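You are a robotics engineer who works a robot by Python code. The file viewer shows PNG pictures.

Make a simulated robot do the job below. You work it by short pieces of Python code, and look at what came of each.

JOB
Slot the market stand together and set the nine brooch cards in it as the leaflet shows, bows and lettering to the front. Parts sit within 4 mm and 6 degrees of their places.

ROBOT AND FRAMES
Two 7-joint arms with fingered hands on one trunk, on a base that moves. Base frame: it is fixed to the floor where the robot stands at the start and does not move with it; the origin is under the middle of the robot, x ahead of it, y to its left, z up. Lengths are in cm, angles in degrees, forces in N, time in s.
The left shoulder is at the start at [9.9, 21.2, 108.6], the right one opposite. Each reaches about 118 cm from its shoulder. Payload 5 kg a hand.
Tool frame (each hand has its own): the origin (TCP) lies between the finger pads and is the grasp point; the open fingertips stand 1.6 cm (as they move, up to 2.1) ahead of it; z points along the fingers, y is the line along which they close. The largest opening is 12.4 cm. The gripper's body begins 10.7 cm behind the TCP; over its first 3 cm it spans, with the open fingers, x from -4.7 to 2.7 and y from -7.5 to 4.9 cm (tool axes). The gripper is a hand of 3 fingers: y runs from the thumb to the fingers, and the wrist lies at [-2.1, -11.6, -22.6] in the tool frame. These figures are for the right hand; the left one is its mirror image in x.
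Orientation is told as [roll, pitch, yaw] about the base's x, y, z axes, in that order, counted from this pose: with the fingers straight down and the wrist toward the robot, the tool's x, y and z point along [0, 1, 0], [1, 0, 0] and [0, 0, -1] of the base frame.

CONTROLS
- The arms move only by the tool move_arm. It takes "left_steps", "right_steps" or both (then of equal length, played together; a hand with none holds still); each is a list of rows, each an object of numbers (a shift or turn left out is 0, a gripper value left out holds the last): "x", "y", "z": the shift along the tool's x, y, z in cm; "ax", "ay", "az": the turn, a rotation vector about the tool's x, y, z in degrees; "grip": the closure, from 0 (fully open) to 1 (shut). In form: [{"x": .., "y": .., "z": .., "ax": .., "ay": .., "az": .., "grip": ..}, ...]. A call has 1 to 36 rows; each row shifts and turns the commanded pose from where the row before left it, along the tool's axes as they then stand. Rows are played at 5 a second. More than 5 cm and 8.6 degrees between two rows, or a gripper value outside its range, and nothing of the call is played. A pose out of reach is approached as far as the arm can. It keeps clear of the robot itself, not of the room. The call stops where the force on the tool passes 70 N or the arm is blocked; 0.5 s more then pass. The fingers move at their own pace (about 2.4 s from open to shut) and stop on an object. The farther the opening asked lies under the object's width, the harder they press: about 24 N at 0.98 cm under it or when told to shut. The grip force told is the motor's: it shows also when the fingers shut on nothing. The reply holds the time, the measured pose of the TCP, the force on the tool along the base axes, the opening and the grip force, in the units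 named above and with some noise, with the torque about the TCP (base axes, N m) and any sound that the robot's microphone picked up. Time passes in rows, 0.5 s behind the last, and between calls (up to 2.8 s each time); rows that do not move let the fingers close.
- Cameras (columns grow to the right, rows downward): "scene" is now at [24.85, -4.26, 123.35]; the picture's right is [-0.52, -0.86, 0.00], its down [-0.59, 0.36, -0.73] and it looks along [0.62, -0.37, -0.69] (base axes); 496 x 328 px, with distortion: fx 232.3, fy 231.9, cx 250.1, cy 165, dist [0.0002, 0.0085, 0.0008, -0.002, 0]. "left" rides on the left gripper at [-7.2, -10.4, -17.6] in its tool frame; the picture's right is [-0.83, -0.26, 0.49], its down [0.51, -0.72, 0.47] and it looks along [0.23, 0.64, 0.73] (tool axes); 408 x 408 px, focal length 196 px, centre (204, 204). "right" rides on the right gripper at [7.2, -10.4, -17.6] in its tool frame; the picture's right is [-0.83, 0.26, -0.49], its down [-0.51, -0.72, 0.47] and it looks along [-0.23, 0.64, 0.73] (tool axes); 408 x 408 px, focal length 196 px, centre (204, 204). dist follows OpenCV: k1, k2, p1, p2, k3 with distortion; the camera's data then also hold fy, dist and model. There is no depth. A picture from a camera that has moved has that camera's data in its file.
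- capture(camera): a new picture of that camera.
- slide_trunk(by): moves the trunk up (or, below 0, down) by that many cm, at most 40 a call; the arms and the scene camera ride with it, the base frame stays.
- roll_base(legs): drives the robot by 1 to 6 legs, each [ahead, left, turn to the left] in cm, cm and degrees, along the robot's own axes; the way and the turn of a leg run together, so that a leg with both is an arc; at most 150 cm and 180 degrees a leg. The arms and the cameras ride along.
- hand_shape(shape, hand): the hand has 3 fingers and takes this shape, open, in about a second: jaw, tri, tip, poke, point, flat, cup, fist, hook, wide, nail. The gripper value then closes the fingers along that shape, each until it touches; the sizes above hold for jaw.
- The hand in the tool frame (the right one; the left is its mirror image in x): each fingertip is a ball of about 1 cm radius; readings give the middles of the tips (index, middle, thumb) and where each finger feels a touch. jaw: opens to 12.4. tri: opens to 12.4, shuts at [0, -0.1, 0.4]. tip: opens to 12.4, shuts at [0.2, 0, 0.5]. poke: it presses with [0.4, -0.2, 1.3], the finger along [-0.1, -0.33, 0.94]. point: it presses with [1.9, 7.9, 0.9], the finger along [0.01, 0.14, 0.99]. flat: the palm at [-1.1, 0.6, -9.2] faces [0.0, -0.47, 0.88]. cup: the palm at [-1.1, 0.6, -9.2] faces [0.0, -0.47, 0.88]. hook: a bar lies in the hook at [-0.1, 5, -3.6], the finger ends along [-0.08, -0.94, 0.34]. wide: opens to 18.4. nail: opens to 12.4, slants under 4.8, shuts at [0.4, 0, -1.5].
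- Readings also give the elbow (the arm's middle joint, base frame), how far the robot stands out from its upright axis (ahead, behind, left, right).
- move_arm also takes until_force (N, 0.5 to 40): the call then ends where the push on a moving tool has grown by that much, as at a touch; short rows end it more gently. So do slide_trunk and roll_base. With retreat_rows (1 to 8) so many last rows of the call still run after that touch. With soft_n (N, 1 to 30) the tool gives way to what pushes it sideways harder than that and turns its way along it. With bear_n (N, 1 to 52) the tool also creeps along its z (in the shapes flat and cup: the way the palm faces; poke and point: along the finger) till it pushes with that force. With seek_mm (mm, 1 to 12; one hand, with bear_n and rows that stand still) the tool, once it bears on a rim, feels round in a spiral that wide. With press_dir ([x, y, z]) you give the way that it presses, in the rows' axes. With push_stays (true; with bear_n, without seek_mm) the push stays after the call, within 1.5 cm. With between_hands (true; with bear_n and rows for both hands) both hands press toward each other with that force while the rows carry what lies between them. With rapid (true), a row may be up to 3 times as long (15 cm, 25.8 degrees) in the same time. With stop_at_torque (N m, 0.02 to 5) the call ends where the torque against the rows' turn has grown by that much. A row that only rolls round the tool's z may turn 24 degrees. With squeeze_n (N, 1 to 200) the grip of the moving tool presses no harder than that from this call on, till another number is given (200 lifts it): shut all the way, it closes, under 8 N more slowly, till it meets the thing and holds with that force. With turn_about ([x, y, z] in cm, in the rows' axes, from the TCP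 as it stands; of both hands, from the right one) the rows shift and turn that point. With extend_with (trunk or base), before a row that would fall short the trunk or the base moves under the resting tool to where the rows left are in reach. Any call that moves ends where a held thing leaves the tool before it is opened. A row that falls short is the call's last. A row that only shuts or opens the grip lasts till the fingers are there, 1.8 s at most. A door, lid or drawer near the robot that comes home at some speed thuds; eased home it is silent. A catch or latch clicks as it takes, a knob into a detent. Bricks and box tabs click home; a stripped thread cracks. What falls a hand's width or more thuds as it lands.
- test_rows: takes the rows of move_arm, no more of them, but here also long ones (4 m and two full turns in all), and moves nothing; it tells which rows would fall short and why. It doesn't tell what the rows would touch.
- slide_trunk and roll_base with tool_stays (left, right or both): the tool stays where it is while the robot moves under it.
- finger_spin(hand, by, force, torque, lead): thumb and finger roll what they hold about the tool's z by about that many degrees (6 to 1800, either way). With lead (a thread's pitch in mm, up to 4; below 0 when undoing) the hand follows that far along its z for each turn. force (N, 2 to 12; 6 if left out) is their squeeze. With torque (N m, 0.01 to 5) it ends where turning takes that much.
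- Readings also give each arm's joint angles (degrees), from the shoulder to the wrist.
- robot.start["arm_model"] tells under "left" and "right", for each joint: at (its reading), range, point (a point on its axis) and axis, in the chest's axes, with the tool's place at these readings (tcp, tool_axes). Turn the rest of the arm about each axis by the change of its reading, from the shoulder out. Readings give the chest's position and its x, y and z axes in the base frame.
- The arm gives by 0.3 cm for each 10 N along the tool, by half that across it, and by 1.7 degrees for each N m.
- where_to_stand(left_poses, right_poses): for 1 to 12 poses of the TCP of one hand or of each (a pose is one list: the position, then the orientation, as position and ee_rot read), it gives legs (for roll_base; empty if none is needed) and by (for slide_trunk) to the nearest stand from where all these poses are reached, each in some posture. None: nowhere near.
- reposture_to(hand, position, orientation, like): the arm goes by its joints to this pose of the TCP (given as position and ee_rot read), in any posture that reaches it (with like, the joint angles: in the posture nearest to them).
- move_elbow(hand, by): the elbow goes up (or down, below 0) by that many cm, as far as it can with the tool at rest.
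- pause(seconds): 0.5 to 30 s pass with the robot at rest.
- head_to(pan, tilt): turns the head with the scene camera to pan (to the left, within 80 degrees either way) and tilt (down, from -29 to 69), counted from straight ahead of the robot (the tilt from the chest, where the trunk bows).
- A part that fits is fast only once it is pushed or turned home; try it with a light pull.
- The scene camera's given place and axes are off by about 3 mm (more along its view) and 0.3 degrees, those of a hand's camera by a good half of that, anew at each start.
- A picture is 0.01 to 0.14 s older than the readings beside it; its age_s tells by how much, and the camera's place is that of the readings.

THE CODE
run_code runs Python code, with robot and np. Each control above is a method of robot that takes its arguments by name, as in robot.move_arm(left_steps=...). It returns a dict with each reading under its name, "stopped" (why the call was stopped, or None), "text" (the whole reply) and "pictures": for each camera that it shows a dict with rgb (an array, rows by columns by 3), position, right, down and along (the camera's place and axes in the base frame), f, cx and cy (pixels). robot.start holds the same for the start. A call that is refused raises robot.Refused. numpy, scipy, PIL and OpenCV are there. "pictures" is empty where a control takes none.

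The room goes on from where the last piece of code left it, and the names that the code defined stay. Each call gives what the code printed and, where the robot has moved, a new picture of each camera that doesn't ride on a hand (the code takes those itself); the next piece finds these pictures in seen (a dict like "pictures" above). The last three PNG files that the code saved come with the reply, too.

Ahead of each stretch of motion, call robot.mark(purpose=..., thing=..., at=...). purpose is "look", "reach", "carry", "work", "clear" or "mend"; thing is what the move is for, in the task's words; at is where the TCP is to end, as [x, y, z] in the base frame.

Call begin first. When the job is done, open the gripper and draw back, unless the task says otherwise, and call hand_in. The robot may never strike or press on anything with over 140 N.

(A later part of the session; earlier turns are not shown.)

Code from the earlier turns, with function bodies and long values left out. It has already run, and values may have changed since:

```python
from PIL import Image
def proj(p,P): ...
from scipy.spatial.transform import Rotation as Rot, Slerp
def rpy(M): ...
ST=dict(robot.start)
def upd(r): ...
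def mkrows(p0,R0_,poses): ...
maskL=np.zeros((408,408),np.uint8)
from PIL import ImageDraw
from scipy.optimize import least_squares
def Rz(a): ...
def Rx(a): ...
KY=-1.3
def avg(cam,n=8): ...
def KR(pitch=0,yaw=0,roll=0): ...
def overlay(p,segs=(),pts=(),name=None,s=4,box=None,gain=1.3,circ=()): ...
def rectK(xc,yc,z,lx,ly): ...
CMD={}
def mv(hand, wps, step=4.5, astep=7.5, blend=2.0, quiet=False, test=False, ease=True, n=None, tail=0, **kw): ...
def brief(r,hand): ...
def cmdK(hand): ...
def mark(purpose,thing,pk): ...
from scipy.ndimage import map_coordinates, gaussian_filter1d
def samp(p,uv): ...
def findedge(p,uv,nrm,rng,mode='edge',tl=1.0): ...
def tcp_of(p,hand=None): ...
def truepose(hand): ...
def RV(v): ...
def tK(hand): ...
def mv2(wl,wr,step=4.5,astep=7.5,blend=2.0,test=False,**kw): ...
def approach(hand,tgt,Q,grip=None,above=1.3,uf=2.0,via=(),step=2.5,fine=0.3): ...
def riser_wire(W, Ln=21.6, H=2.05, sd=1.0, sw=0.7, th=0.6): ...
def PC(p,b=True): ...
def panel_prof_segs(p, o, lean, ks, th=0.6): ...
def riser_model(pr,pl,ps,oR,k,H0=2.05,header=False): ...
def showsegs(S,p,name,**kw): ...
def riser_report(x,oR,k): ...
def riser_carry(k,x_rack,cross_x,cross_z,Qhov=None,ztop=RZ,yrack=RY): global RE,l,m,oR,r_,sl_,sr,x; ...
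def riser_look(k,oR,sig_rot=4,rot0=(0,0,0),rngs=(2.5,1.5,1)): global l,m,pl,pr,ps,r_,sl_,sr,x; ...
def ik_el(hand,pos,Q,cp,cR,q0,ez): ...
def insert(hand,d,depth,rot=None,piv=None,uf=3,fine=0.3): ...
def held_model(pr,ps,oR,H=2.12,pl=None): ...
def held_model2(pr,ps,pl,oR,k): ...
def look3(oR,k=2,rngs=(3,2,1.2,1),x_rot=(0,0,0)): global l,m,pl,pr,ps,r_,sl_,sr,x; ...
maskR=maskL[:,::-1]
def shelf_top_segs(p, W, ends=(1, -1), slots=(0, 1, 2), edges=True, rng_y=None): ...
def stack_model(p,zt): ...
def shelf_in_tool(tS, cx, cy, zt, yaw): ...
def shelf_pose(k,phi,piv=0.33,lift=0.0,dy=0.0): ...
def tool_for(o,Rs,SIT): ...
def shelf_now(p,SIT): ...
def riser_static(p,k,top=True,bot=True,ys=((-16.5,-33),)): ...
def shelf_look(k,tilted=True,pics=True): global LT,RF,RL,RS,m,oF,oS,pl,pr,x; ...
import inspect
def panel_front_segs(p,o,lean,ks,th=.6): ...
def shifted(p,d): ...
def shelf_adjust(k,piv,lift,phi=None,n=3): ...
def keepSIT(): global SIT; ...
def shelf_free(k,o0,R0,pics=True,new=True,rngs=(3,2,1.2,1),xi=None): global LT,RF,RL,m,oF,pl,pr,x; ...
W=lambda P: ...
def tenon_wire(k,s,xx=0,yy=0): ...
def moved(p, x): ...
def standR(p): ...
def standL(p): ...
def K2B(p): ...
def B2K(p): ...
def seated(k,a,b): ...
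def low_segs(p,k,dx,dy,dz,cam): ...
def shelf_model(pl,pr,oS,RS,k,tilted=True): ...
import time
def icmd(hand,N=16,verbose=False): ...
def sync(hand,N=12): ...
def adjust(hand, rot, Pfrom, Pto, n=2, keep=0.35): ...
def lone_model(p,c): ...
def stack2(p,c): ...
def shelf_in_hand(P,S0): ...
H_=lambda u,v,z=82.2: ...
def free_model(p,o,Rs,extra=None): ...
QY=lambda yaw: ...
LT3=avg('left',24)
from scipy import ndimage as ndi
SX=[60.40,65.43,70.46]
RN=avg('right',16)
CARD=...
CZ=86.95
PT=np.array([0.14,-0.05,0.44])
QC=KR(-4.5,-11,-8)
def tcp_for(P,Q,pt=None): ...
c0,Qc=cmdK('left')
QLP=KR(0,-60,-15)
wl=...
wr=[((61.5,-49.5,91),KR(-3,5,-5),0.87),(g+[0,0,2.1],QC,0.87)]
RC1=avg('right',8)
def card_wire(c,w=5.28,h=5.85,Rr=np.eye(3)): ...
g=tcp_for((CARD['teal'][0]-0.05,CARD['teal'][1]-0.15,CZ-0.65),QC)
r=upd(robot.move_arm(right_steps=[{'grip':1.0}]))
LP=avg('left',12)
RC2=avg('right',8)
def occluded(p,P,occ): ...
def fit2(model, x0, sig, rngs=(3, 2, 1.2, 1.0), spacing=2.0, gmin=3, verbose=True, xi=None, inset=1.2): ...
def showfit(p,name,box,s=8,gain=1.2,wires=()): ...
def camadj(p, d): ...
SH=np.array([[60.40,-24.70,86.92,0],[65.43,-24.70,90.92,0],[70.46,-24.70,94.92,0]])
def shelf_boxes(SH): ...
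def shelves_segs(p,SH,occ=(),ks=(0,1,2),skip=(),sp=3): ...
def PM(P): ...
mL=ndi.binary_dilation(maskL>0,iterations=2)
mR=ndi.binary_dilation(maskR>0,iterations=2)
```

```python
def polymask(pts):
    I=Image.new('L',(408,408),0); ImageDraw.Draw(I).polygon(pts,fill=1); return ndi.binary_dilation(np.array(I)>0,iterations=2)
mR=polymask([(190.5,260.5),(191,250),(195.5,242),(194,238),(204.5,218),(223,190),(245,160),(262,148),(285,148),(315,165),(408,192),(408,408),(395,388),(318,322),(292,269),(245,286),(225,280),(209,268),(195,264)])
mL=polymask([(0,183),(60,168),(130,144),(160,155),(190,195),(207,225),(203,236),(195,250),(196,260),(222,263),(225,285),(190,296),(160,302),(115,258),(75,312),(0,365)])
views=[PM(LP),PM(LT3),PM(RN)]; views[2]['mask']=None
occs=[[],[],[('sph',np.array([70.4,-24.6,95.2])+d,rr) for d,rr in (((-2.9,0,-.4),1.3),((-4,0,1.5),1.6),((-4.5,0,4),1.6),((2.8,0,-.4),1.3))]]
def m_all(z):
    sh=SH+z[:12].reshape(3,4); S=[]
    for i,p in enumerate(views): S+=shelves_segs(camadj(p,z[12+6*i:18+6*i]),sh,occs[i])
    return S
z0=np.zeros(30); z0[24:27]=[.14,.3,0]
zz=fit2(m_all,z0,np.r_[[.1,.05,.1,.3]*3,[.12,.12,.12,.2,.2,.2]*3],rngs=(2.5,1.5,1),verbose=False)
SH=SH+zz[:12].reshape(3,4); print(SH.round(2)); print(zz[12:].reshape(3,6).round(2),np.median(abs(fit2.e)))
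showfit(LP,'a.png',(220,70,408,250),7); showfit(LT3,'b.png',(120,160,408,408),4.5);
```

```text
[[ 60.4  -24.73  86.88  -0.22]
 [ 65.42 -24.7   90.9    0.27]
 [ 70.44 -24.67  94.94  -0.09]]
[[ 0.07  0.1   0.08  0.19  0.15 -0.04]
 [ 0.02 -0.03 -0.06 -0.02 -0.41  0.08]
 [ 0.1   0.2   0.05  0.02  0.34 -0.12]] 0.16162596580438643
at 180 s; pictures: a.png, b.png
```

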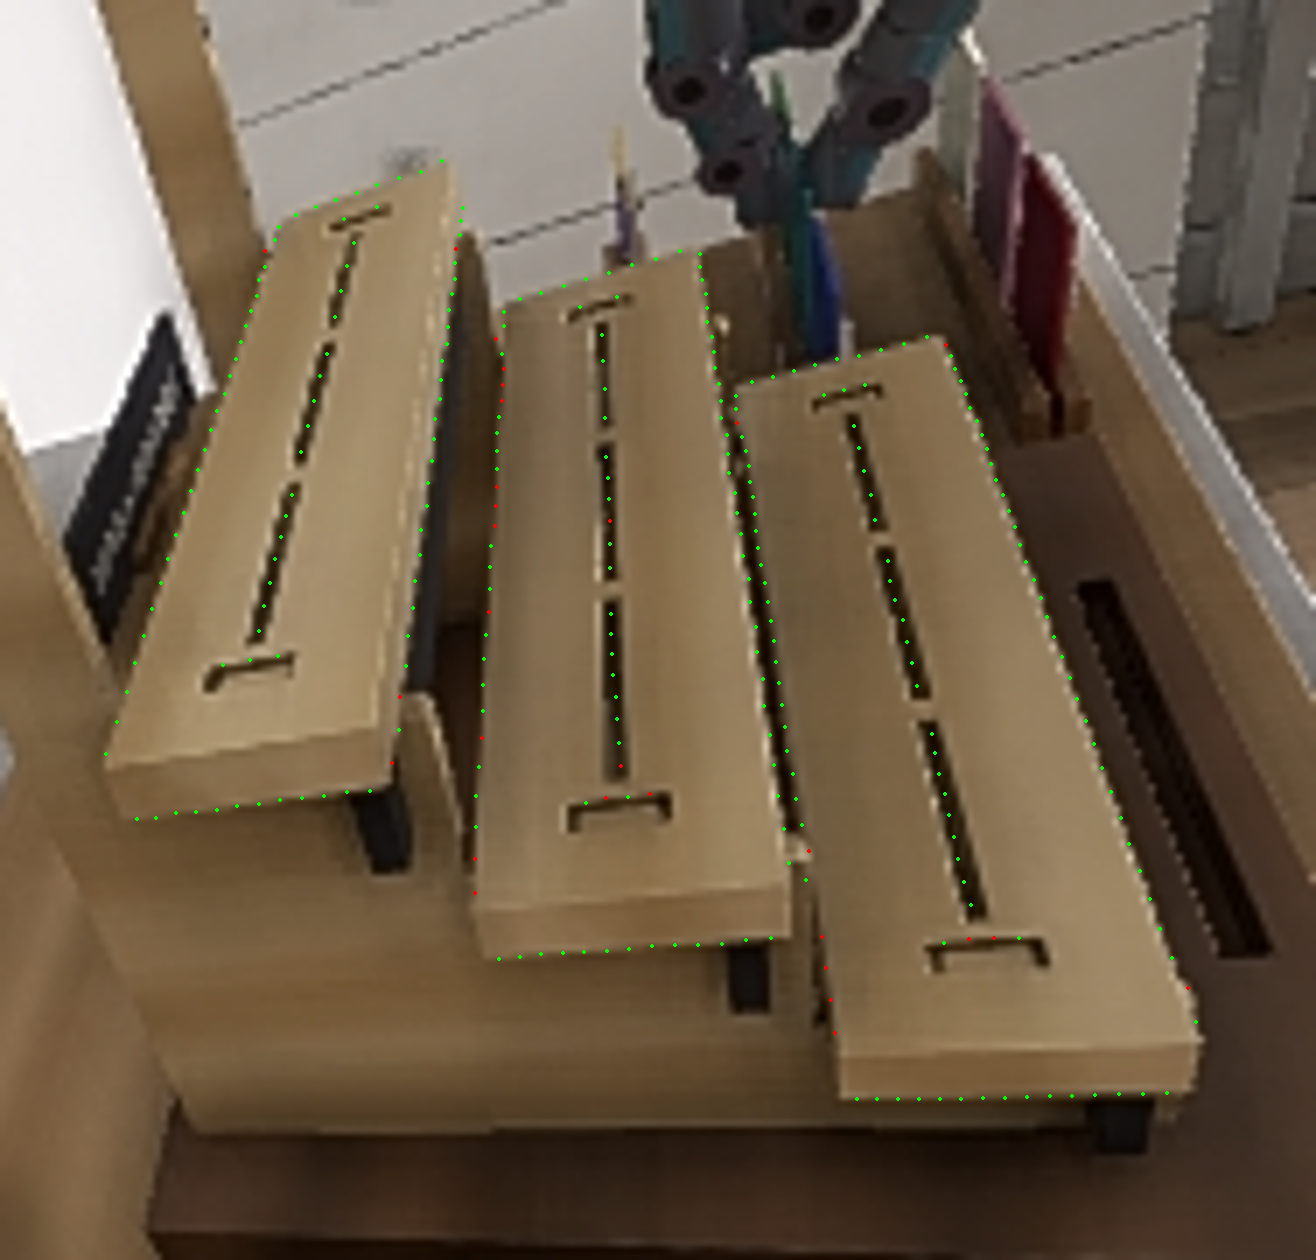

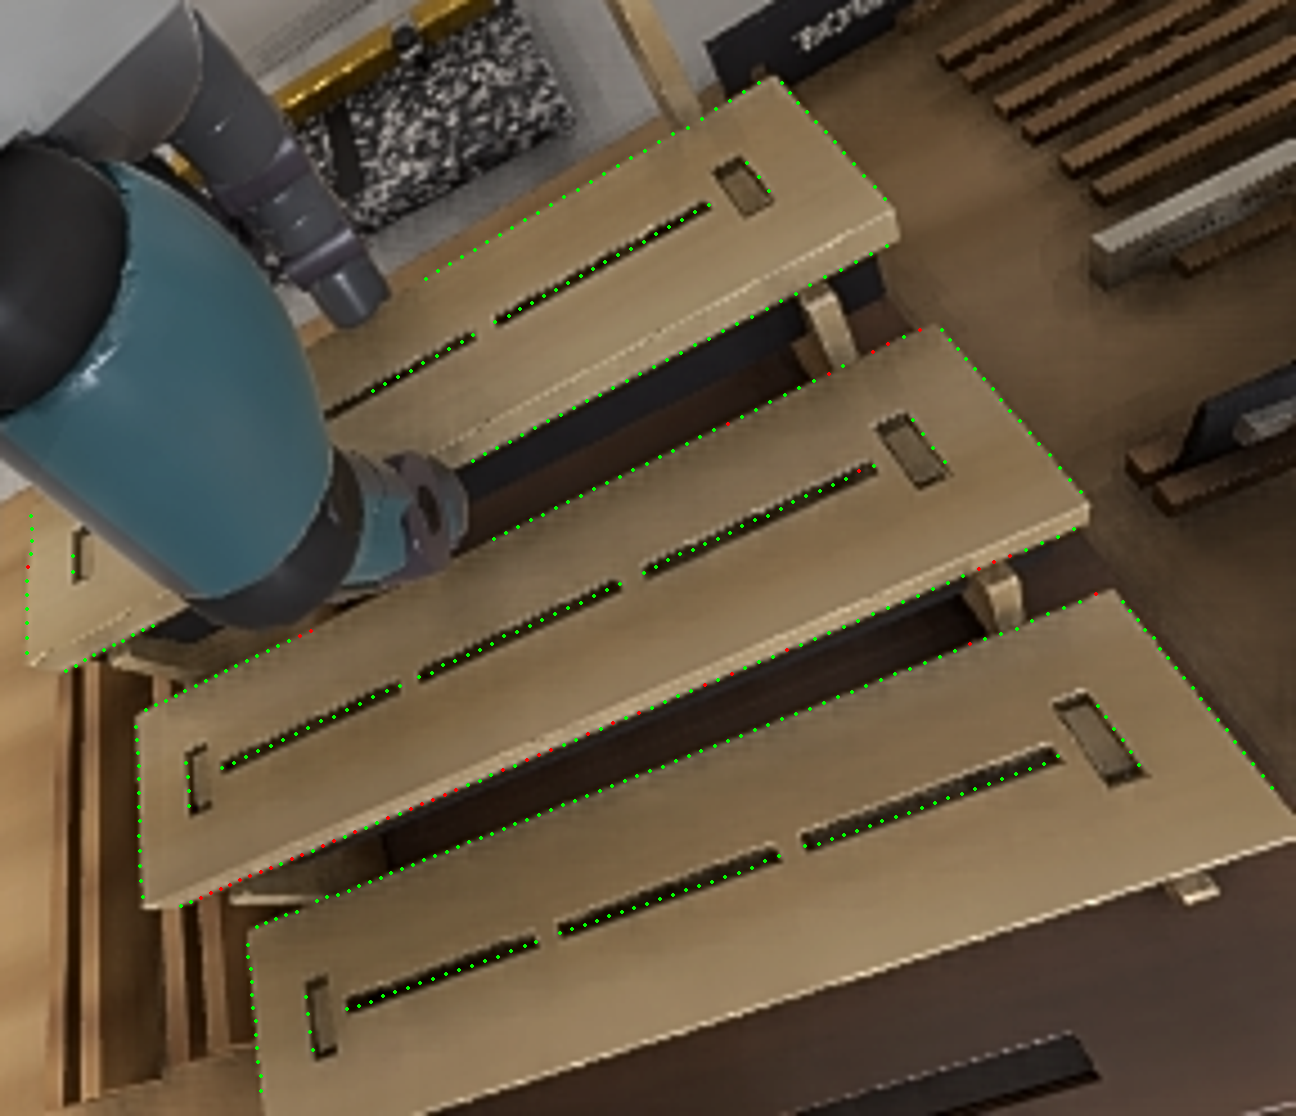

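```python
CW,CH,CT=5.28,5.85,0.22
def grasp_guess(depth=0.55,dy=0.0,tips=None):
    t,Q=truepose('right'); Qk=Rz(-KY)@Q; tp=np.array(tips if tips is not None else ST['right_fingertips']); n=tp[0]-tp[2]; n/=np.linalg.norm(n)
    ey=Qk.T@np.array([0,1.,0]); ey-=n*(ey@n); ey/=np.linalg.norm(ey); Rc=np.array([n,ey,np.cross(n,ey)]).T; pin=(tp[0]+tp[2])/2
    return pin+Rc@np.array([0,dy,depth]),Rc
def slot(k,j): a=SH[k]; return a[:3]+Rz(a[3])@np.array([0,6-6*j,0.])
def card_tool(k,j,lift,CIT,roll=0,d=(0,0,0)):
    Rc=Rz(SH[k][3])@Rx(roll); o=slot(k,j)+[0,0,lift]+np.array(d)+Rc@np.array([0,0,CH]); return tool_for(o,Rc,CIT)
CIT=grasp_guess(); hv,QH=card_tool(2,2,1.1,CIT); print(hv.round(2),rpy(QH))
sync('right'); c0,Qc=cmdK('right')
mark('carry','teal brooch card',hv)
wps=[(c0+[0,0,1.6],Qc),(c0+[0.2,0,7],QH),((63.5,-41,100.5),QH),((65.8,-32,102.6),QH),(hv+[-2.2,0.1,0.6],QH),(hv,QH)]
mv('right',wps,step=3.2,astep=6,test=True)
r=mv('right',wps,step=3.2,astep=6); print(r['right_fingertips'],r['right_joint angles'])
LP=avg('left',16); RC=avg('right',16); oC,RCd=shelf_now(RC,CIT)
dL=zz[12:18].copy()
overlay(camadj(PM(LP),dL),card_wire(oC,CW,CH,RCd),name='a.png',s=10,box=(220,20,330,150),gain=1.2); overlay(PM(RC),card_wire(oC,CW,CH,RCd),name='b.png',s=8,box=(110,160,270,310),gain=1.3);
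```

```text
[ 70.25 -30.72 101.71] [ -6.1921226   -9.75145733 -12.03113573]
12 every row is in reach
right fingertips at the last pose, as now bent (base frame): [[71.3, -30.8, 101.4], [68.6, -31.1, 108.1], [69.6, -30.7, 101.4]]
right K [ 70.31 -30.76 101.71] rot [-6.1, -9.7, -12.0] F [0.6, 1.3, 0.4] M [0.02, 0.08, 0.0] gap 0.0 gf 24.0 t 182.9 stop None ['right_touch: [[0.22, 0.26, 0.39], -, [0.1, 0.07, 0.36]]']
[[0.34, 0.82, 0.46], [-1.36, -0.28, -7.05], [0.04, -0.68, 0.29]] [-34.0, 127.2, 80.8, 109.1, 57.9, -80.3, 69.1]
at 183 s; pictures: scene, a.png, b.png
```

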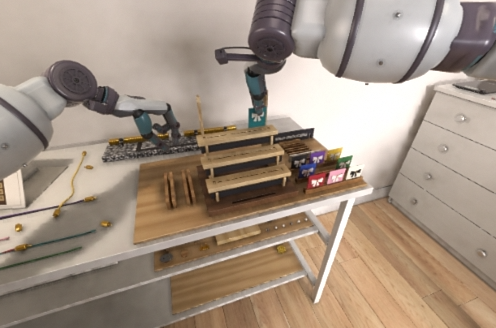

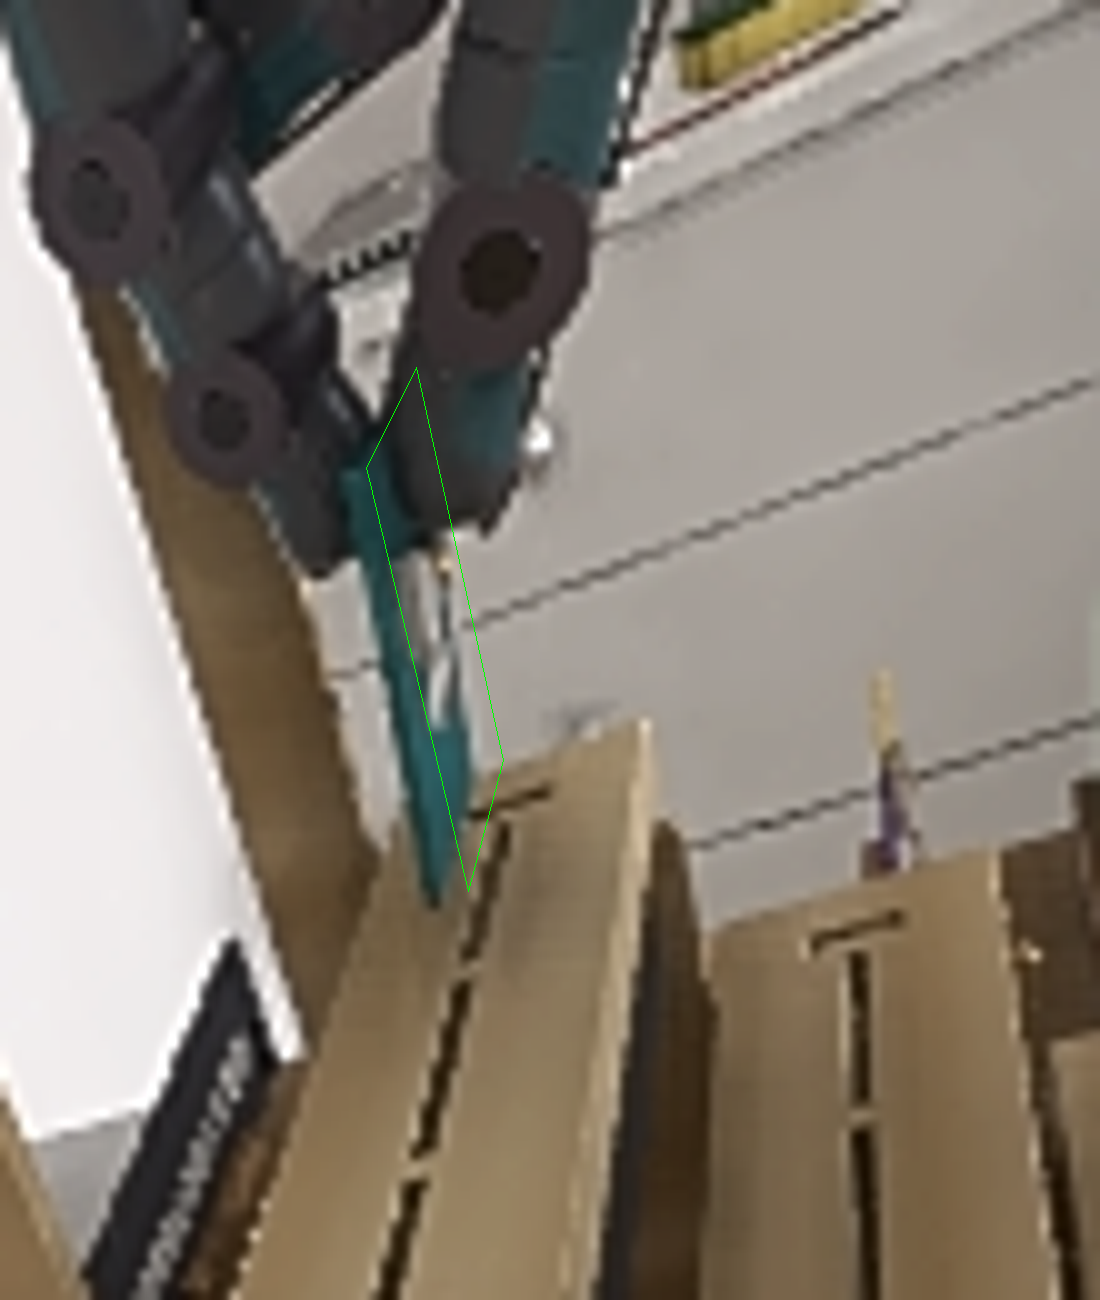

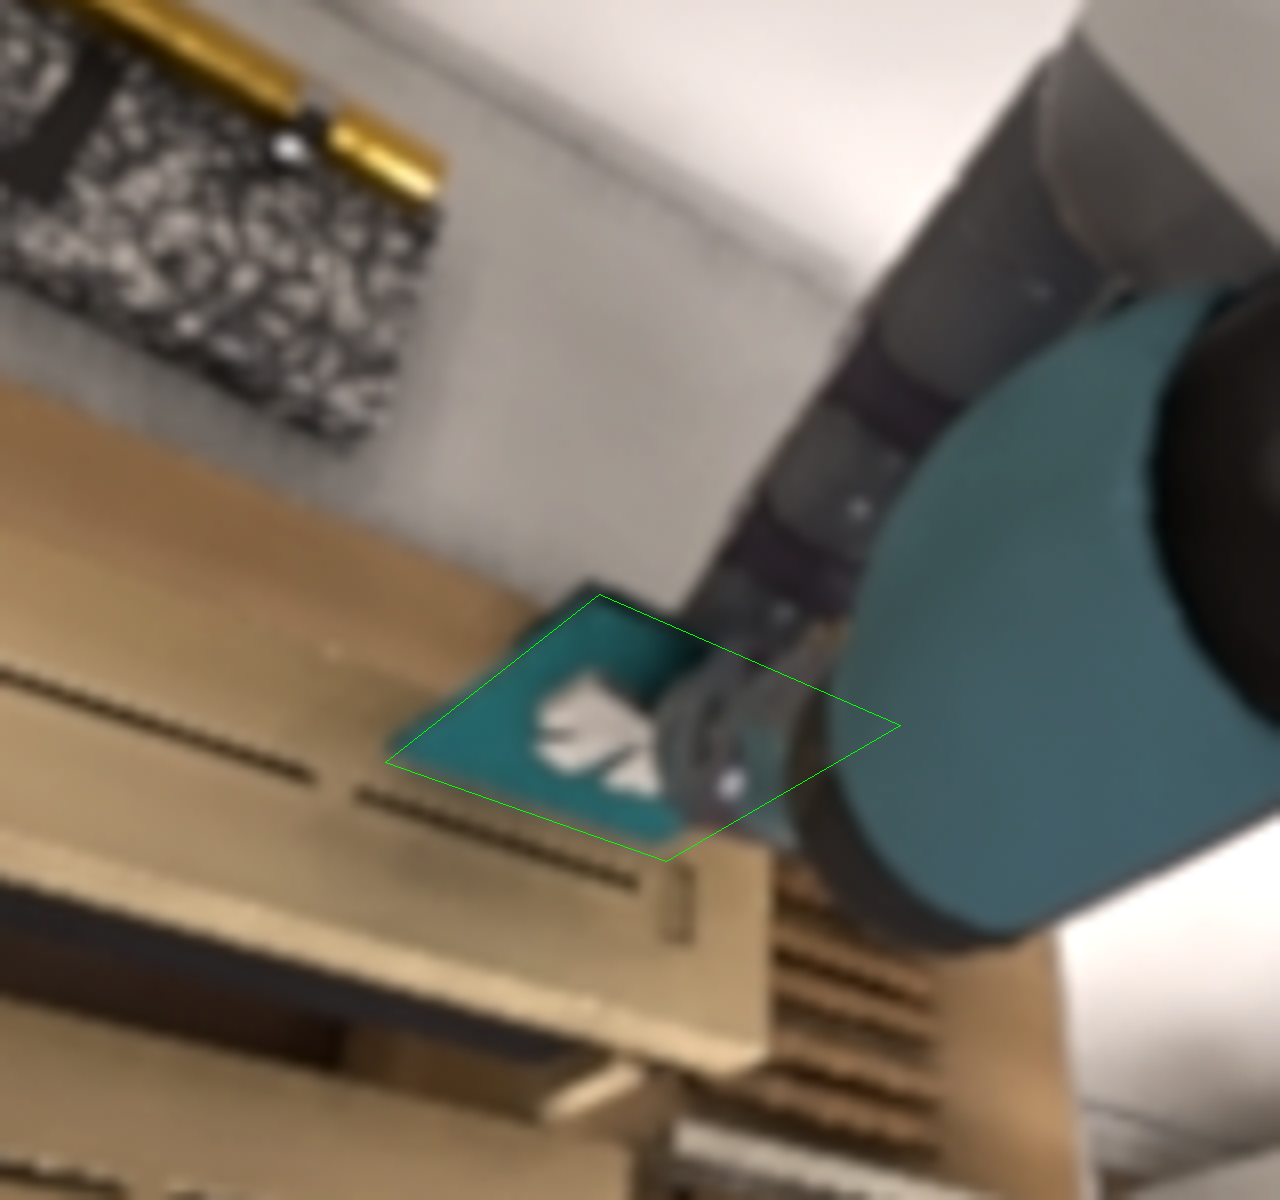

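```python
PLACED={}
def box_sil(c,cen,Rr,h):
    # silhouette edges of a box as index triples
    a=Rr.T@(c-cen); E=[]
    for ax in range(3):
        i,j=[q for q in range(3) if q!=ax]
        for si in (1,-1):
            for sj in (1,-1):
                if (a[i]*si>h[i])!=(a[j]*sj>h[j]): E.append((ax,i,si,j,sj))
    return E
def box_edge(cen,Rr,h,e,ins=0.15):
    ax,i,si,j,sj=e; A=np.zeros(3); A[i]=si*h[i]; A[j]=sj*h[j]; B=A.copy(); A[ax]=-h[ax]+ins; B[ax]=h[ax]-ins; return cen+Rr@A,cen+Rr@B
def card_occ(o,Rr,m=0.25):
    return [('box',o+Rr@np.array([0,0,-CH/2]),Rr,np.array([CT/2+m,CW/2+m,CH/2+m])),('box',o+Rr@np.array([-.4,0,-2.85]),Rr,np.array([.3+m*.5,1.95,1.3]))]
def hand_occ(P):
    t,Q=tcp_of(P); W=lambda q:B2K(t+Q@np.array(q))
    return [('sph',W(q),rr) for q,rr in (((.3,.9,.5),1.25),((.4,1.9,-.5),1.2),((.5,2.4,-2),1.2),((.6,2.9,-3.5),1.4),((0,-.7,.3),1.25),((0,-1.5,-.6),1.3),((0,-2.4,-1.5),1.4),((0,-3.1,-3.5),1.5),((0,-3.6,-6),2.2))]
def placed_occ(): return sum([card_occ(slot(*kj)+[0,0,CH-SD],np.eye(3),0.4) for kj in PLACED.values()],[])
SD=0.8; DC={'left':dL.copy(),'right':np.zeros(6),'scene':np.zeros(6)}; SGC={'left':[.03]*3+[.05]*3,'right':[.15]*3+[.25]*3,'scene':[.3]*3+[.3]*3}
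def card_look(k,j,CIT,dims=False,pics=True,n=12,rngs=(3.5,2,1.2,1),new=True,sgc=(.25,.25,.25,2.5,2.5,3),verbose=True,sunk=False):
    global LP,RC,SC_,oF,RF,xc_,views,CW,CH,CT
    if new: LP=avg('left',n); RC=avg('right',n); SC_=avg('scene',n)
    o0,R0=shelf_now(RC,CIT); views=[PM(LP),PM(RC),PM(SC_)]; views[0]['mask']=None; names=['left','right','scene']; ho=hand_occ(RC); po=placed_occ()
    skip=list(PLACED.values())
    # 1: cameras against the shelves
    cams=[]
    for p,nm in zip(views,names):
        occ=po+card_occ(o0,R0,0.6)+(ho if nm!='right' else [])
        d=fit2(lambda z:shelves_segs(camadj(p,z),SH,occ,skip=skip,sp=4 if nm!='scene' else 2),DC[nm],SGC[nm],rngs=(2.5,1.2) if nm!='left' else (1.5,1),verbose=False); cams.append(camadj(p,d))
        if verbose: print(nm,d.round(2),'n',len(fit2.e),'mad',np.median(abs(fit2.e)).round(2))
        DC[nm+'_last']=d
    dR=DC['right_last']; c=np.array([65.4,-24.7,91.]); o0=c+RV(dR[3:])@(o0-c)+dR[:3]; R0=RV(dR[3:])@R0
    h0=np.array([CT/2,CW/2,CH/2]); E=[[e for e in box_sil(p['position'],o0+R0@[0,0,-CH/2],R0,h0) if e[0]!=0] for p in cams]; sb=shelf_boxes(SH)
    def m(z):
        Rr=RV(z[3:6])@R0; h=h0+z[6:9]/2; o=o0+z[:3]; cen=o+Rr@np.array([0,0,-h[2]]); S=[]
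        for p,nm,Es in zip(cams,names,E):
            occ=po+sb+card_occ(o,Rr)[1:]+(ho if nm!='right' else [])
            for e in Es:
                A,B=box_edge(cen,Rr,h,e); S.append(dict(p=p,A=A,B=B,occ=occ,sp=1.5,w=0.6 if nm=='scene' else 1))
        return S
    xc_=fit2(m,np.zeros(9),np.r_[sgc,[.1,.15,.3] if dims else [1e-3]*3],rngs=rngs,verbose=False)
    oF=o0+xc_[:3]; RF=RV(xc_[3:6])@R0
    if dims: CT,CW,CH=np.array([CT,CW,CH])+xc_[6:9]; print('dims',round(CT,3),round(CW,3),round(CH,3),fit2.sd[6:].round(2))
    s0=slot(k,j); Rs=Rz(SH[k][3]); cor=[Rs.T@(oF+RF@np.array([0,s*CW/2,-CH])-s0)-[0,s*CW/2,0] for s in (1,-1)]
    print('n',len(fit2.e),'mad',np.median(abs(fit2.e)).round(2),'d',xc_[:6].round(2),'| roll,pitch,yaw',Rot.from_matrix(Rs.T@RF).as_euler('xyz',degrees=True).round(1),'| corners L',cor[0].round(2),'R',cor[1].round(2))
    if pics:
        ims=[]
        for p,P,s,hw in zip(cams,(LP,RC,SC_),(9,9,9),(36,50,24)):
            uv=proj(p,[oF+RF@np.array([0,0,-CH*.62])])[0].astype(int); bx=(max(0,uv[0]-hw),max(0,uv[1]-42),min(P['rgb'].shape[1],uv[0]+hw),max(0,uv[1]-42)+84)
            ims.append(showfit(P,None,bx,s=7,gain=1.25,wires=[(rectK(s0[0],s0[1],s0[2],.3,5.4),'yellow')]))
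        Image.fromarray(np.hstack(ims)).save('a.png')
    # grip in the tool frame (in the right camera's own terms)
    t,Q=tcp_of(RC); oi=c+RV(dR[3:]).T@(oF-dR[:3]-c); Ri=RV(dR[3:]).T@RF
    card_look.cor=cor; card_look.cams=cams
    return Q.T@(K2B(oi)-t),Q.T@Rz(KY)@Ri
t_=time.time(); C1=card_look(2,2,CIT,dims=True,rngs=(4.5,3,2,1.2,1)); print(time.time()-t_,C1[0].round(2),CIT[0].round(2))
```

```text
left [-0.1   0.15 -0.06  0.2   0.18 -0.04] n 226 mad 0.24
right [ 0.1   0.02 -0.22  0.11  0.08 -0.09] n 403 mad 0.12
scene [-0.12  0.    0.1   0.16 -0.11  0.06] n 301 mad 0.13
dims 0.292 5.263 6.984 [0.06 0.07 0.14]
n 116 mad 0.14 d [ 0.04 -0.14 -0.04  2.11 -2.46  1.9 ] | roll,pitch,yaw [ 2.5 -2.4  1.8] | corners L [ 0.33  0.2  -0.03] R [ 0.5   0.21 -0.25]
11.719841480255127 [-0.05  0.24 -0.1 ] [ 0.07  0.19 -0.16]
at 183 s; pictures: a.png
```

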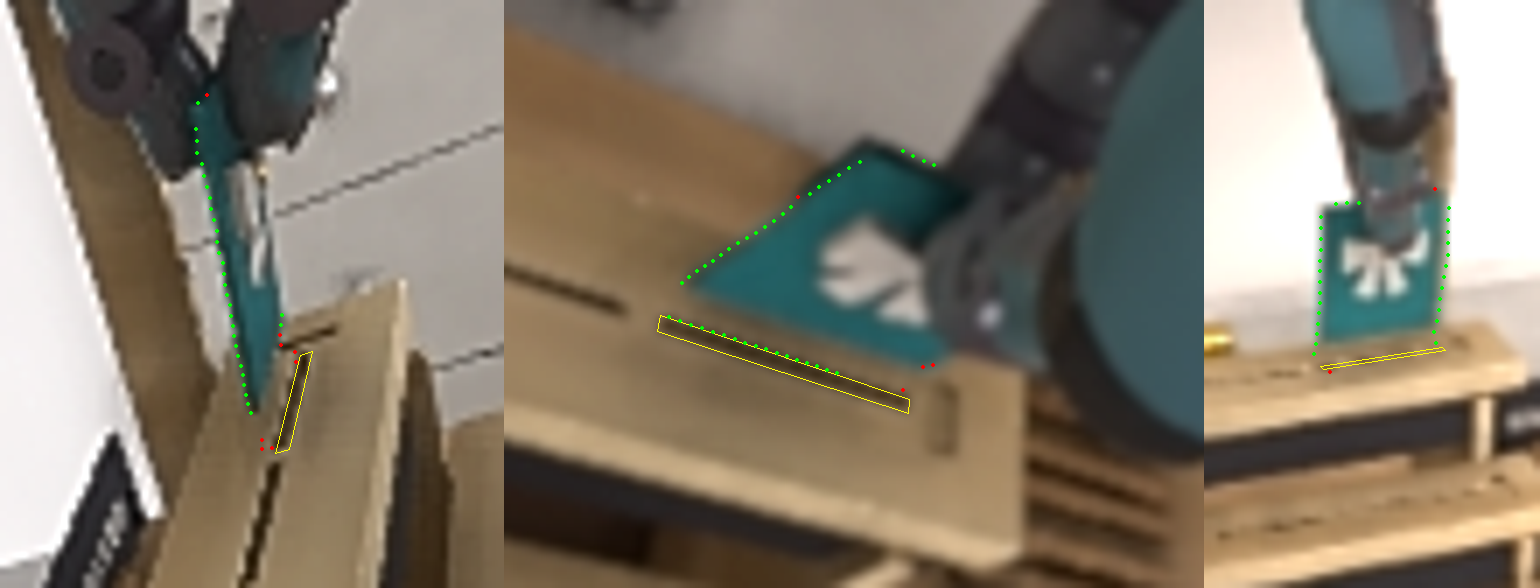

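```python
def chroma(c):
    c=np.asarray(c,float)+12; l=np.log(c); mu=l.mean(-1,keepdims=True); return np.concatenate([l-mu,0.3*mu],-1)
findedge0=findedge
def findedge(p,uv,nrm,rng,mode='edge',tl=1.0):
    if not isinstance(mode,tuple): return findedge0(p,uv,nrm,rng,mode,tl)
    col,inner=mode; sgn=1 if (uv-inner)@nrm>0 else -1; n=nrm*sgn
    ts=np.arange(-rng-3.5,rng+3.51,0.125); tg=np.array([-n[1],n[0]]); pr_=np.mean([samp(p,uv+ts[:,None]*n+k*tg) for k in (-tl*.7,0,tl*.7)],0)
    g=np.linalg.norm(gaussian_filter1d(pr_,4,axis=0,order=1)*8,axis=1)/1.7; dist=np.linalg.norm(chroma(pr_)-chroma(col),axis=1); o=11
    best=(None,0); bs=0
    for i in range(o,len(ts)-o):
        if abs(ts[i])<=rng and g[i]>=g[i-1] and g[i]>g[i+1]:
            di,do=dist[i-o],dist[i+o]
            if do-di<0.08 or di>0.62*do+0.1: continue
            sc_=min(g[i],20)*np.exp(-.5*(ts[i]/(1.5*rng))**2)*(do-di)
            if sc_>bs:
                den=g[i-1]-2*g[i]+g[i+1]; bs=sc_; best=(sgn*(ts[i]+(0.5*(g[i-1]-g[i+1])/den if den<0 else 0)*.125),g[i])
    return best
def card_colour(p,o,Rr,own):
    P=[o+Rr@np.array([0,yy,zz_]) for yy in ((.9,1.5,2.0) if own else (-1.5,-.7,0,.7,1.5,2)) for zz_ in (-4.7,-5.0,-5.3)]
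    return np.median(samp(p,proj(p,P)),0)
src=inspect.getsource(card_look)
src=src.replace("    def m(z):\n","    cols=[card_colour(p,o0+np.array(pre),R0,nm=='right') for p,nm in zip(cams,names)]\n    if verbose: print(np.round(cols))\n    def m(z):\n")
src=src.replace("for p,nm,Es in zip(cams,names,E):","for p,nm,Es,col in zip(cams,names,E,cols):").replace("S.append(dict(p=p,A=A,B=B,occ=occ,sp=1.5,","S.append(dict(p=p,A=A,B=B,mode=(col,proj(p,[cen])[0]),occ=occ,sp=1.5,").replace("sunk=False):","sunk=False,pre=(0,0,0)):")
exec(src); SRC_card_look=src
SGC['left']=[.12]*3+[.2]*3; CW,CH,CT=5.28,5.85,0.24
t_=time.time(); C1=card_look(2,2,CIT,dims=True,rngs=(4,3,2,1.2,1),new=False,pre=(.3,0,0)); print(time.time()-t_,C1[0].round(2),CIT[0].round(2))
```

```text
left [-0.11  0.09 -0.13  0.25  0.28 -0.1 ] n 227 mad 0.18
right [ 0.1   0.02 -0.22  0.11  0.08 -0.09] n 403 mad 0.12
scene [-0.12  0.    0.1   0.16 -0.11  0.06] n 301 mad 0.13
[[34. 72. 75.]
 [28. 75. 79.]
 [42. 95. 97.]]
dims 0.239 5.321 5.961 [0.05 0.07 0.1 ]
n 116 mad 0.08 d [-0.02 -0.09  0.1   1.01 -2.99  1.29] | roll,pitch,yaw [ 1.4 -2.9  1.2] | corners L [0.32 0.09 1.08] R [0.43 0.09 0.95]
2.8801450729370117 [-0.03  0.2  -0.25] [ 0.07  0.19 -0.16]
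at 183 s; pictures: a.png
```

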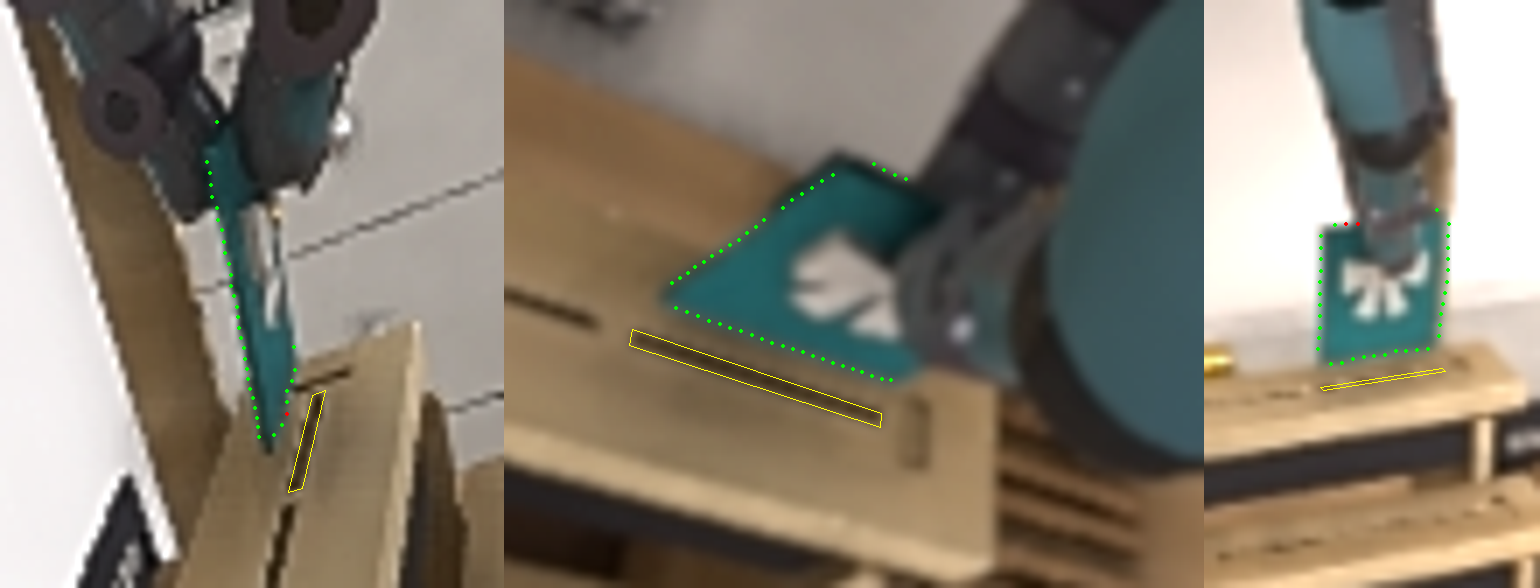

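```python
L24=avg('left',30); R24=avg('right',30)
a,b,s_=card_look.cams; a=dict(a,rgb=L24['rgb']); b=dict(b,rgb=R24['rgb']); a.pop('_f',None); b.pop('_f',None)
cen=oF+RF@np.array([0,0,-CH/2]); h=np.array([CT/2,CW/2,CH/2]); ims=[]
for p,hw,hh,s in ((a,14,16,24),(b,26,16,24)):
    wires=[np.array(box_edge(cen,RF,h,e,0)) for e in box_sil(p['position'],cen,RF,h)]
    uv=proj(p,[oF+RF@np.array([0,0,-CH*.92])])[0].astype(int); bx=(uv[0]-hw,uv[1]-hh,uv[0]+hw,uv[1]+hh)
    ims.append(np.vstack([overlay(p,s=s,box=bx,gain=1.5),overlay(p,wires,s=s,box=bx,gain=1.5)]))
Image.fromarray(np.hstack(ims)).save('a.png')
```

```text
at 183 s; pictures: a.png
```

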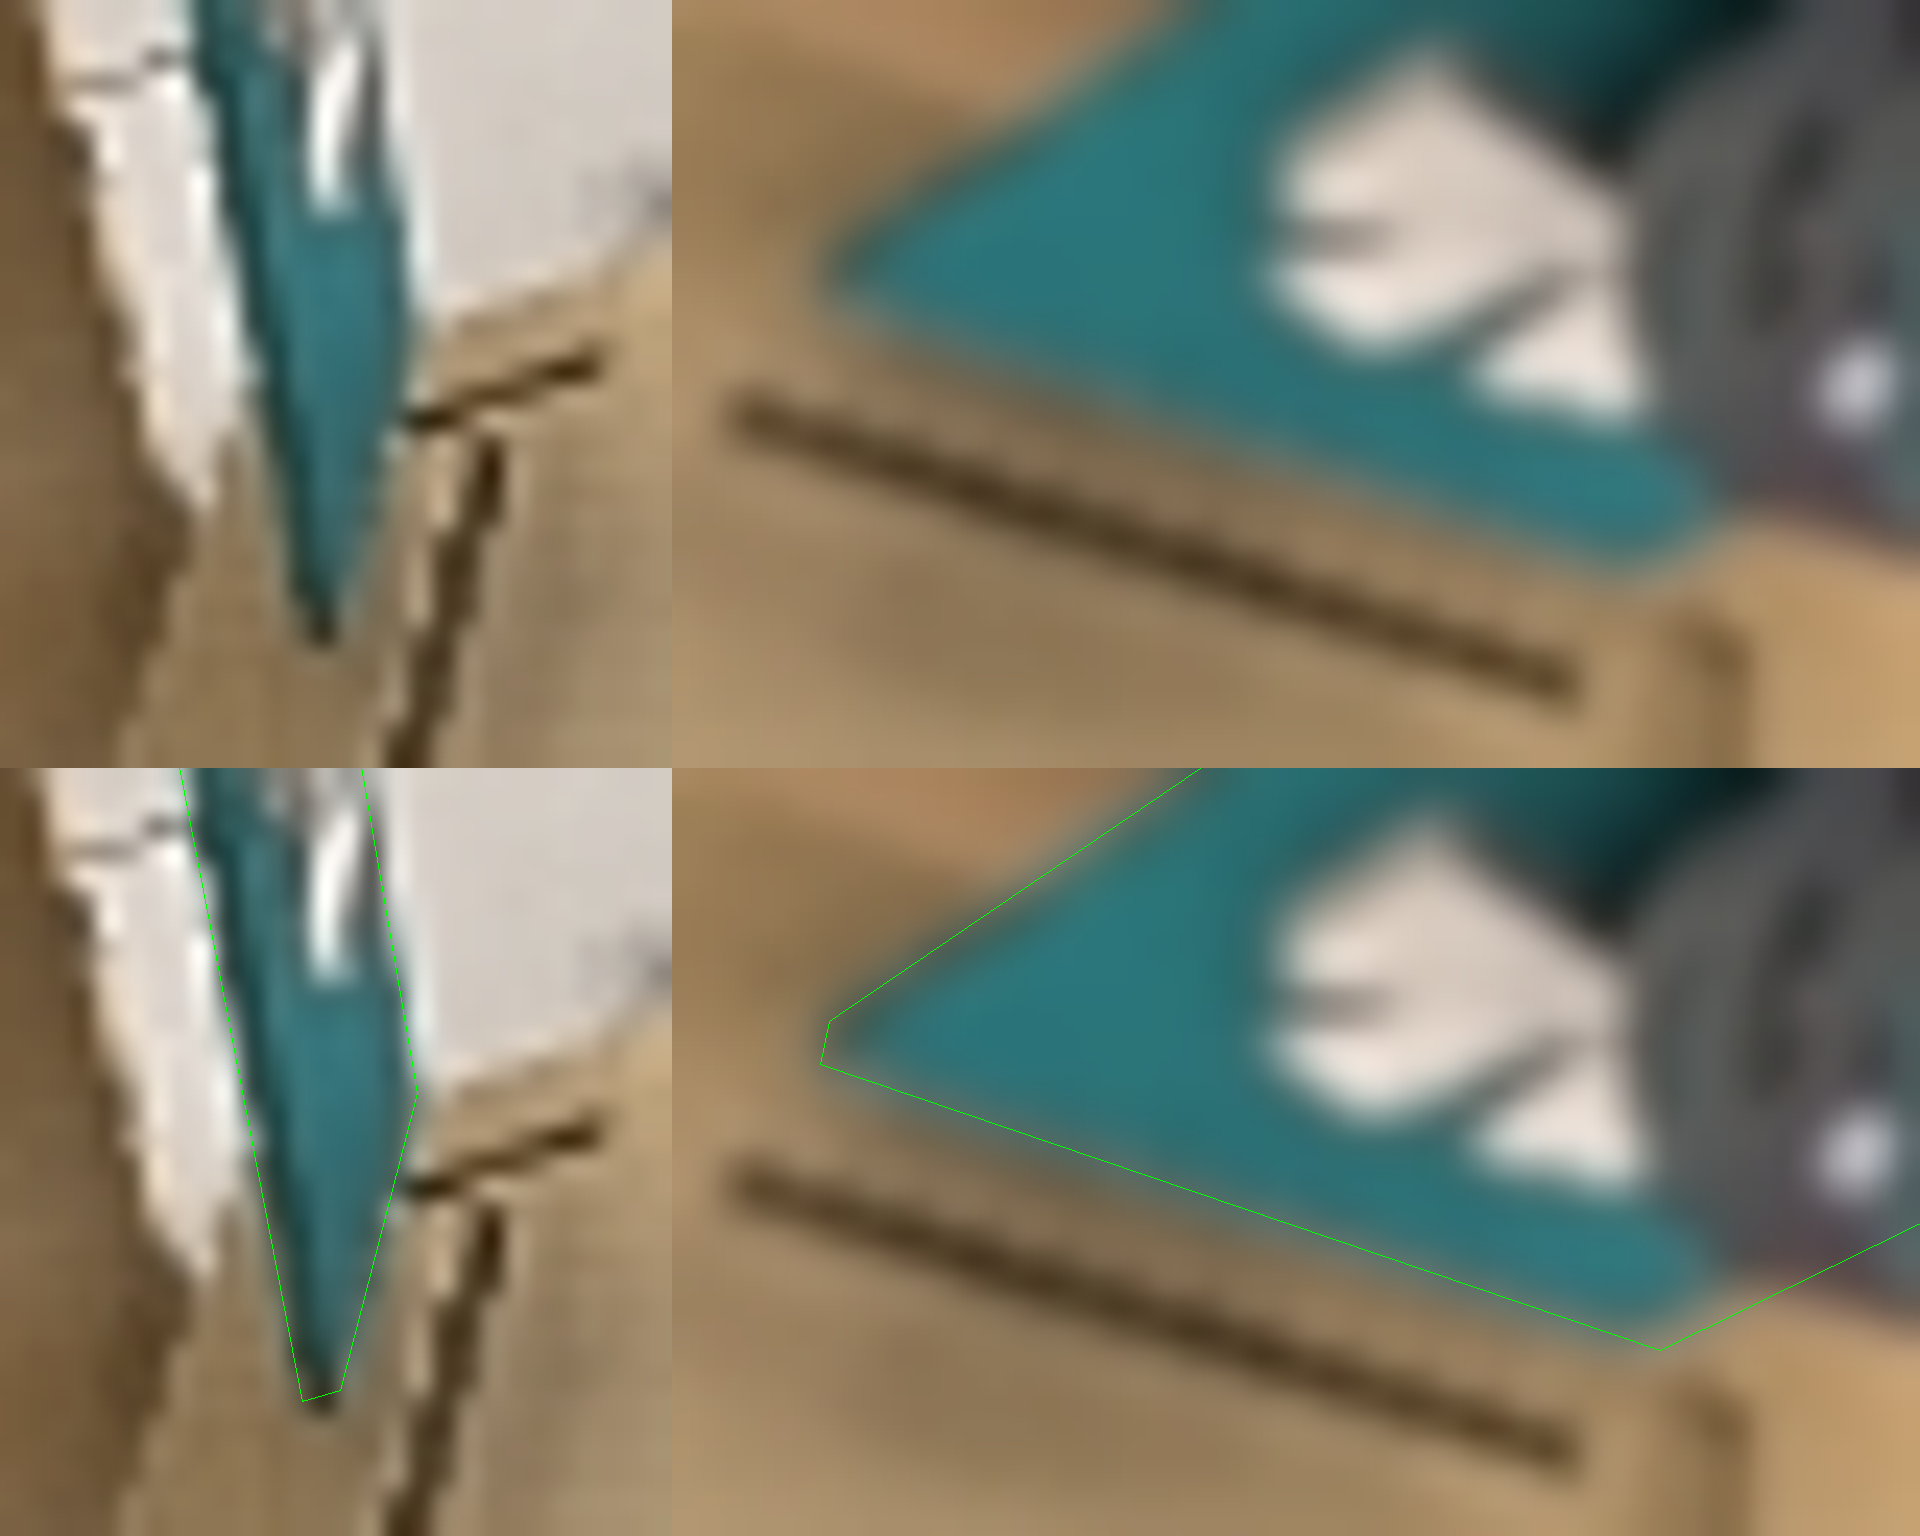

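```python
CW,CH,CT=5.28,5.97,0.23
def card_goal(k,j,roll,cx,cy,cz):
    # left lower corner at (cx,cy,cz) from its place at the slot's mouth
    Rs=Rz(SH[k][3]); Rc=Rs@Rx(roll); P=slot(k,j)+Rs@np.array([cx,CW/2+cy,cz]); return P+Rc@np.array([0,-CW/2,CH]),Rc
def goal_pose(k,j,CIT,roll,cx,cy,cz,dR=None):
    o,Rc=card_goal(k,j,roll,cx,cy,cz); dR=DC['right_last'] if dR is None else dR; c=np.array([65.4,-24.7,91.])
    return tool_for(c+RV(dR[3:]).T@(o-dR[:3]-c),RV(dR[3:]).T@Rc,CIT)
def lag_now(hand='right'):
    sync(hand); pc,Qc=CMD[hand]; t,Q=truepose(hand); return B2K(pc)-B2K(t),Rot.from_matrix(Qc@Q.T).as_rotvec(degrees=True)
CIT=card_look(2,2,C1,new=False,pics=False,verbose=False,rngs=(2,1.2,1))
lg,lw=lag_now(); print('lag',lg.round(2),lw.round(2))
g,Qg=goal_pose(2,2,CIT,-5,0,-0.15,0.4); print(g.round(2),rpy(Qg),tK('right').round(2))
mark('carry','teal brooch card',g)
r=mv('right',[(g+0.5*lg,RV(0.7*lw)@Qg)],step=0.5,astep=3,n=4)
CIT=card_look(2,2,CIT); lg,lw=lag_now(); print('lag',lg.round(2),lw.round(2))
```

```text
n 116 mad 0.08 d [-0.01  0.02  0.01  0.04 -0.04 -0.14] | roll,pitch,yaw [ 1.4 -2.9  1.1] | corners L [0.32 0.11 1.08] R [0.43 0.11 0.95]
lag [-0.01 -0.06 -0.15] [-0.27 -0.01 -0.14]
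[ 70.16 -30.29 101.47] [-12.85680732  -8.06083453 -12.21663074] [ 70.24 -30.68 101.87]
right K [ 70.21 -30.4  101.27] rot [-13.1, -8.3, -12.2] F [-0.1, 0.2, 0.0] M [0.02, 0.0, 0.03] gap 0.0 gf 23.9 t 184.2 stop None ['right_touch: [[0.24, 0.22, 0.4], -, [0.1, 0.02, 0.26]]']
left [-0.02  0.04  0.07  0.19  0.25 -0.04] n 229 mad 0.18
right [ 0.07 -0.01 -0.01  0.05  0.03 -0.07] n 398 mad 0.15
scene [-0.09  0.01  0.08  0.15 -0.1   0.04] n 293 mad 0.13
[[ 37.  78.  82.]
 [ 29.  75.  78.]
 [ 44. 102. 104.]]
n 117 mad 0.14 d [-0.06  0.15 -0.07 -1.86 -0.72  0.29] | roll,pitch,yaw [-7.  -0.9  0.2] | corners L [-0.03 -0.16  0.45] R [-0.02 -0.12  1.1 ]
lag [-0.01 -0.08 -0.06] [-0.08  0.01 -0.  ]
at 184 s; pictures: scene, a.png
```

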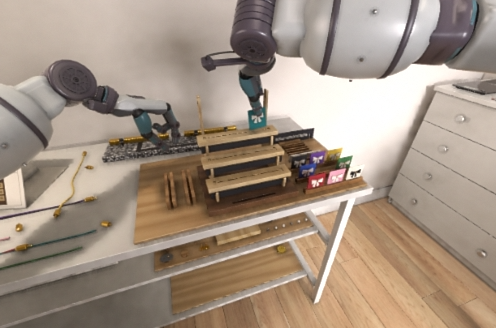

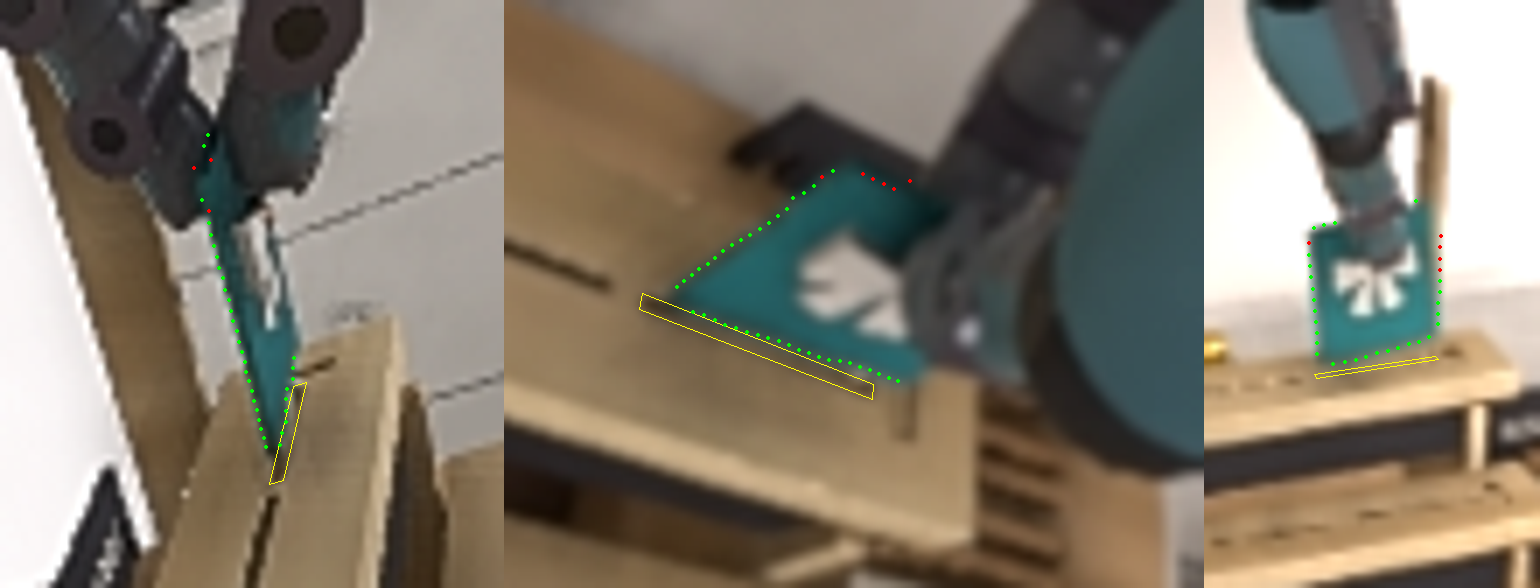

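```python
def sink(dz,d=(0,0),uf=2.0,fine=0.15,rot=None,piv=None,n=None,pre=0.0):
    # relative move of the commanded pose: sideways first, then down
    c0,Qc=cmdK('right'); p0,Q0=CMD['right']; d=np.array([d[0],d[1],0.]); n=n or int(np.ceil(dz/fine)); ps_=[]
    for i in range(1,n+1):
        s=i/n; sl=min(1,i/2); Rr=np.eye(3) if rot is None else RV(np.array(rot)*np.clip((s-pre)/(1-pre),0,1)); c=c0 if rot is None else np.array(piv)+Rr@(c0-np.array(piv))
        ps_.append((K2B(c+d*sl-[0,0,dz*s]),Rz(KY)@Rr@Rz(-KY)@Qc))
    z0=tK('right'); r=upd(robot.move_arm(right_steps=mkrows(p0,Q0,ps_),until_force=uf)); CMD['right']=ps_[-1] if not r['stopped'] else icmd('right',12)
    print('moved',(tK('right')-z0).round(2),'F',r['right_wrist_force'],'stop',r['stopped'] and r['stopped'][:45],[l for l in r['text'].split('\n') if 'sound' in l.lower() or 'click' in l.lower()],r.get('right_touch')); return r
mark('carry','teal brooch card',tK('right')+[0,0,-0.75])
r=sink(0.75,(0.02,0.0))
C2=card_look(2,2,CIT,verbose=False)
```

```text
moved [-0.15 -0.11 -0.66] F [-0.2, -0.2, 0.3] stop None [] [[0.17, 0.16, 0.38], None, [0.23, 0.03, 0.34]]
n 110 mad 0.17 d [-0.02  0.02  0.1   0.08 -0.07 -1.  ] | roll,pitch,yaw [-6.9 -1.  -0.8] | corners L [ 0.06 -0.18 -0.09] R [-0.02 -0.15  0.54]
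at 186 s; pictures: scene, a.png
```

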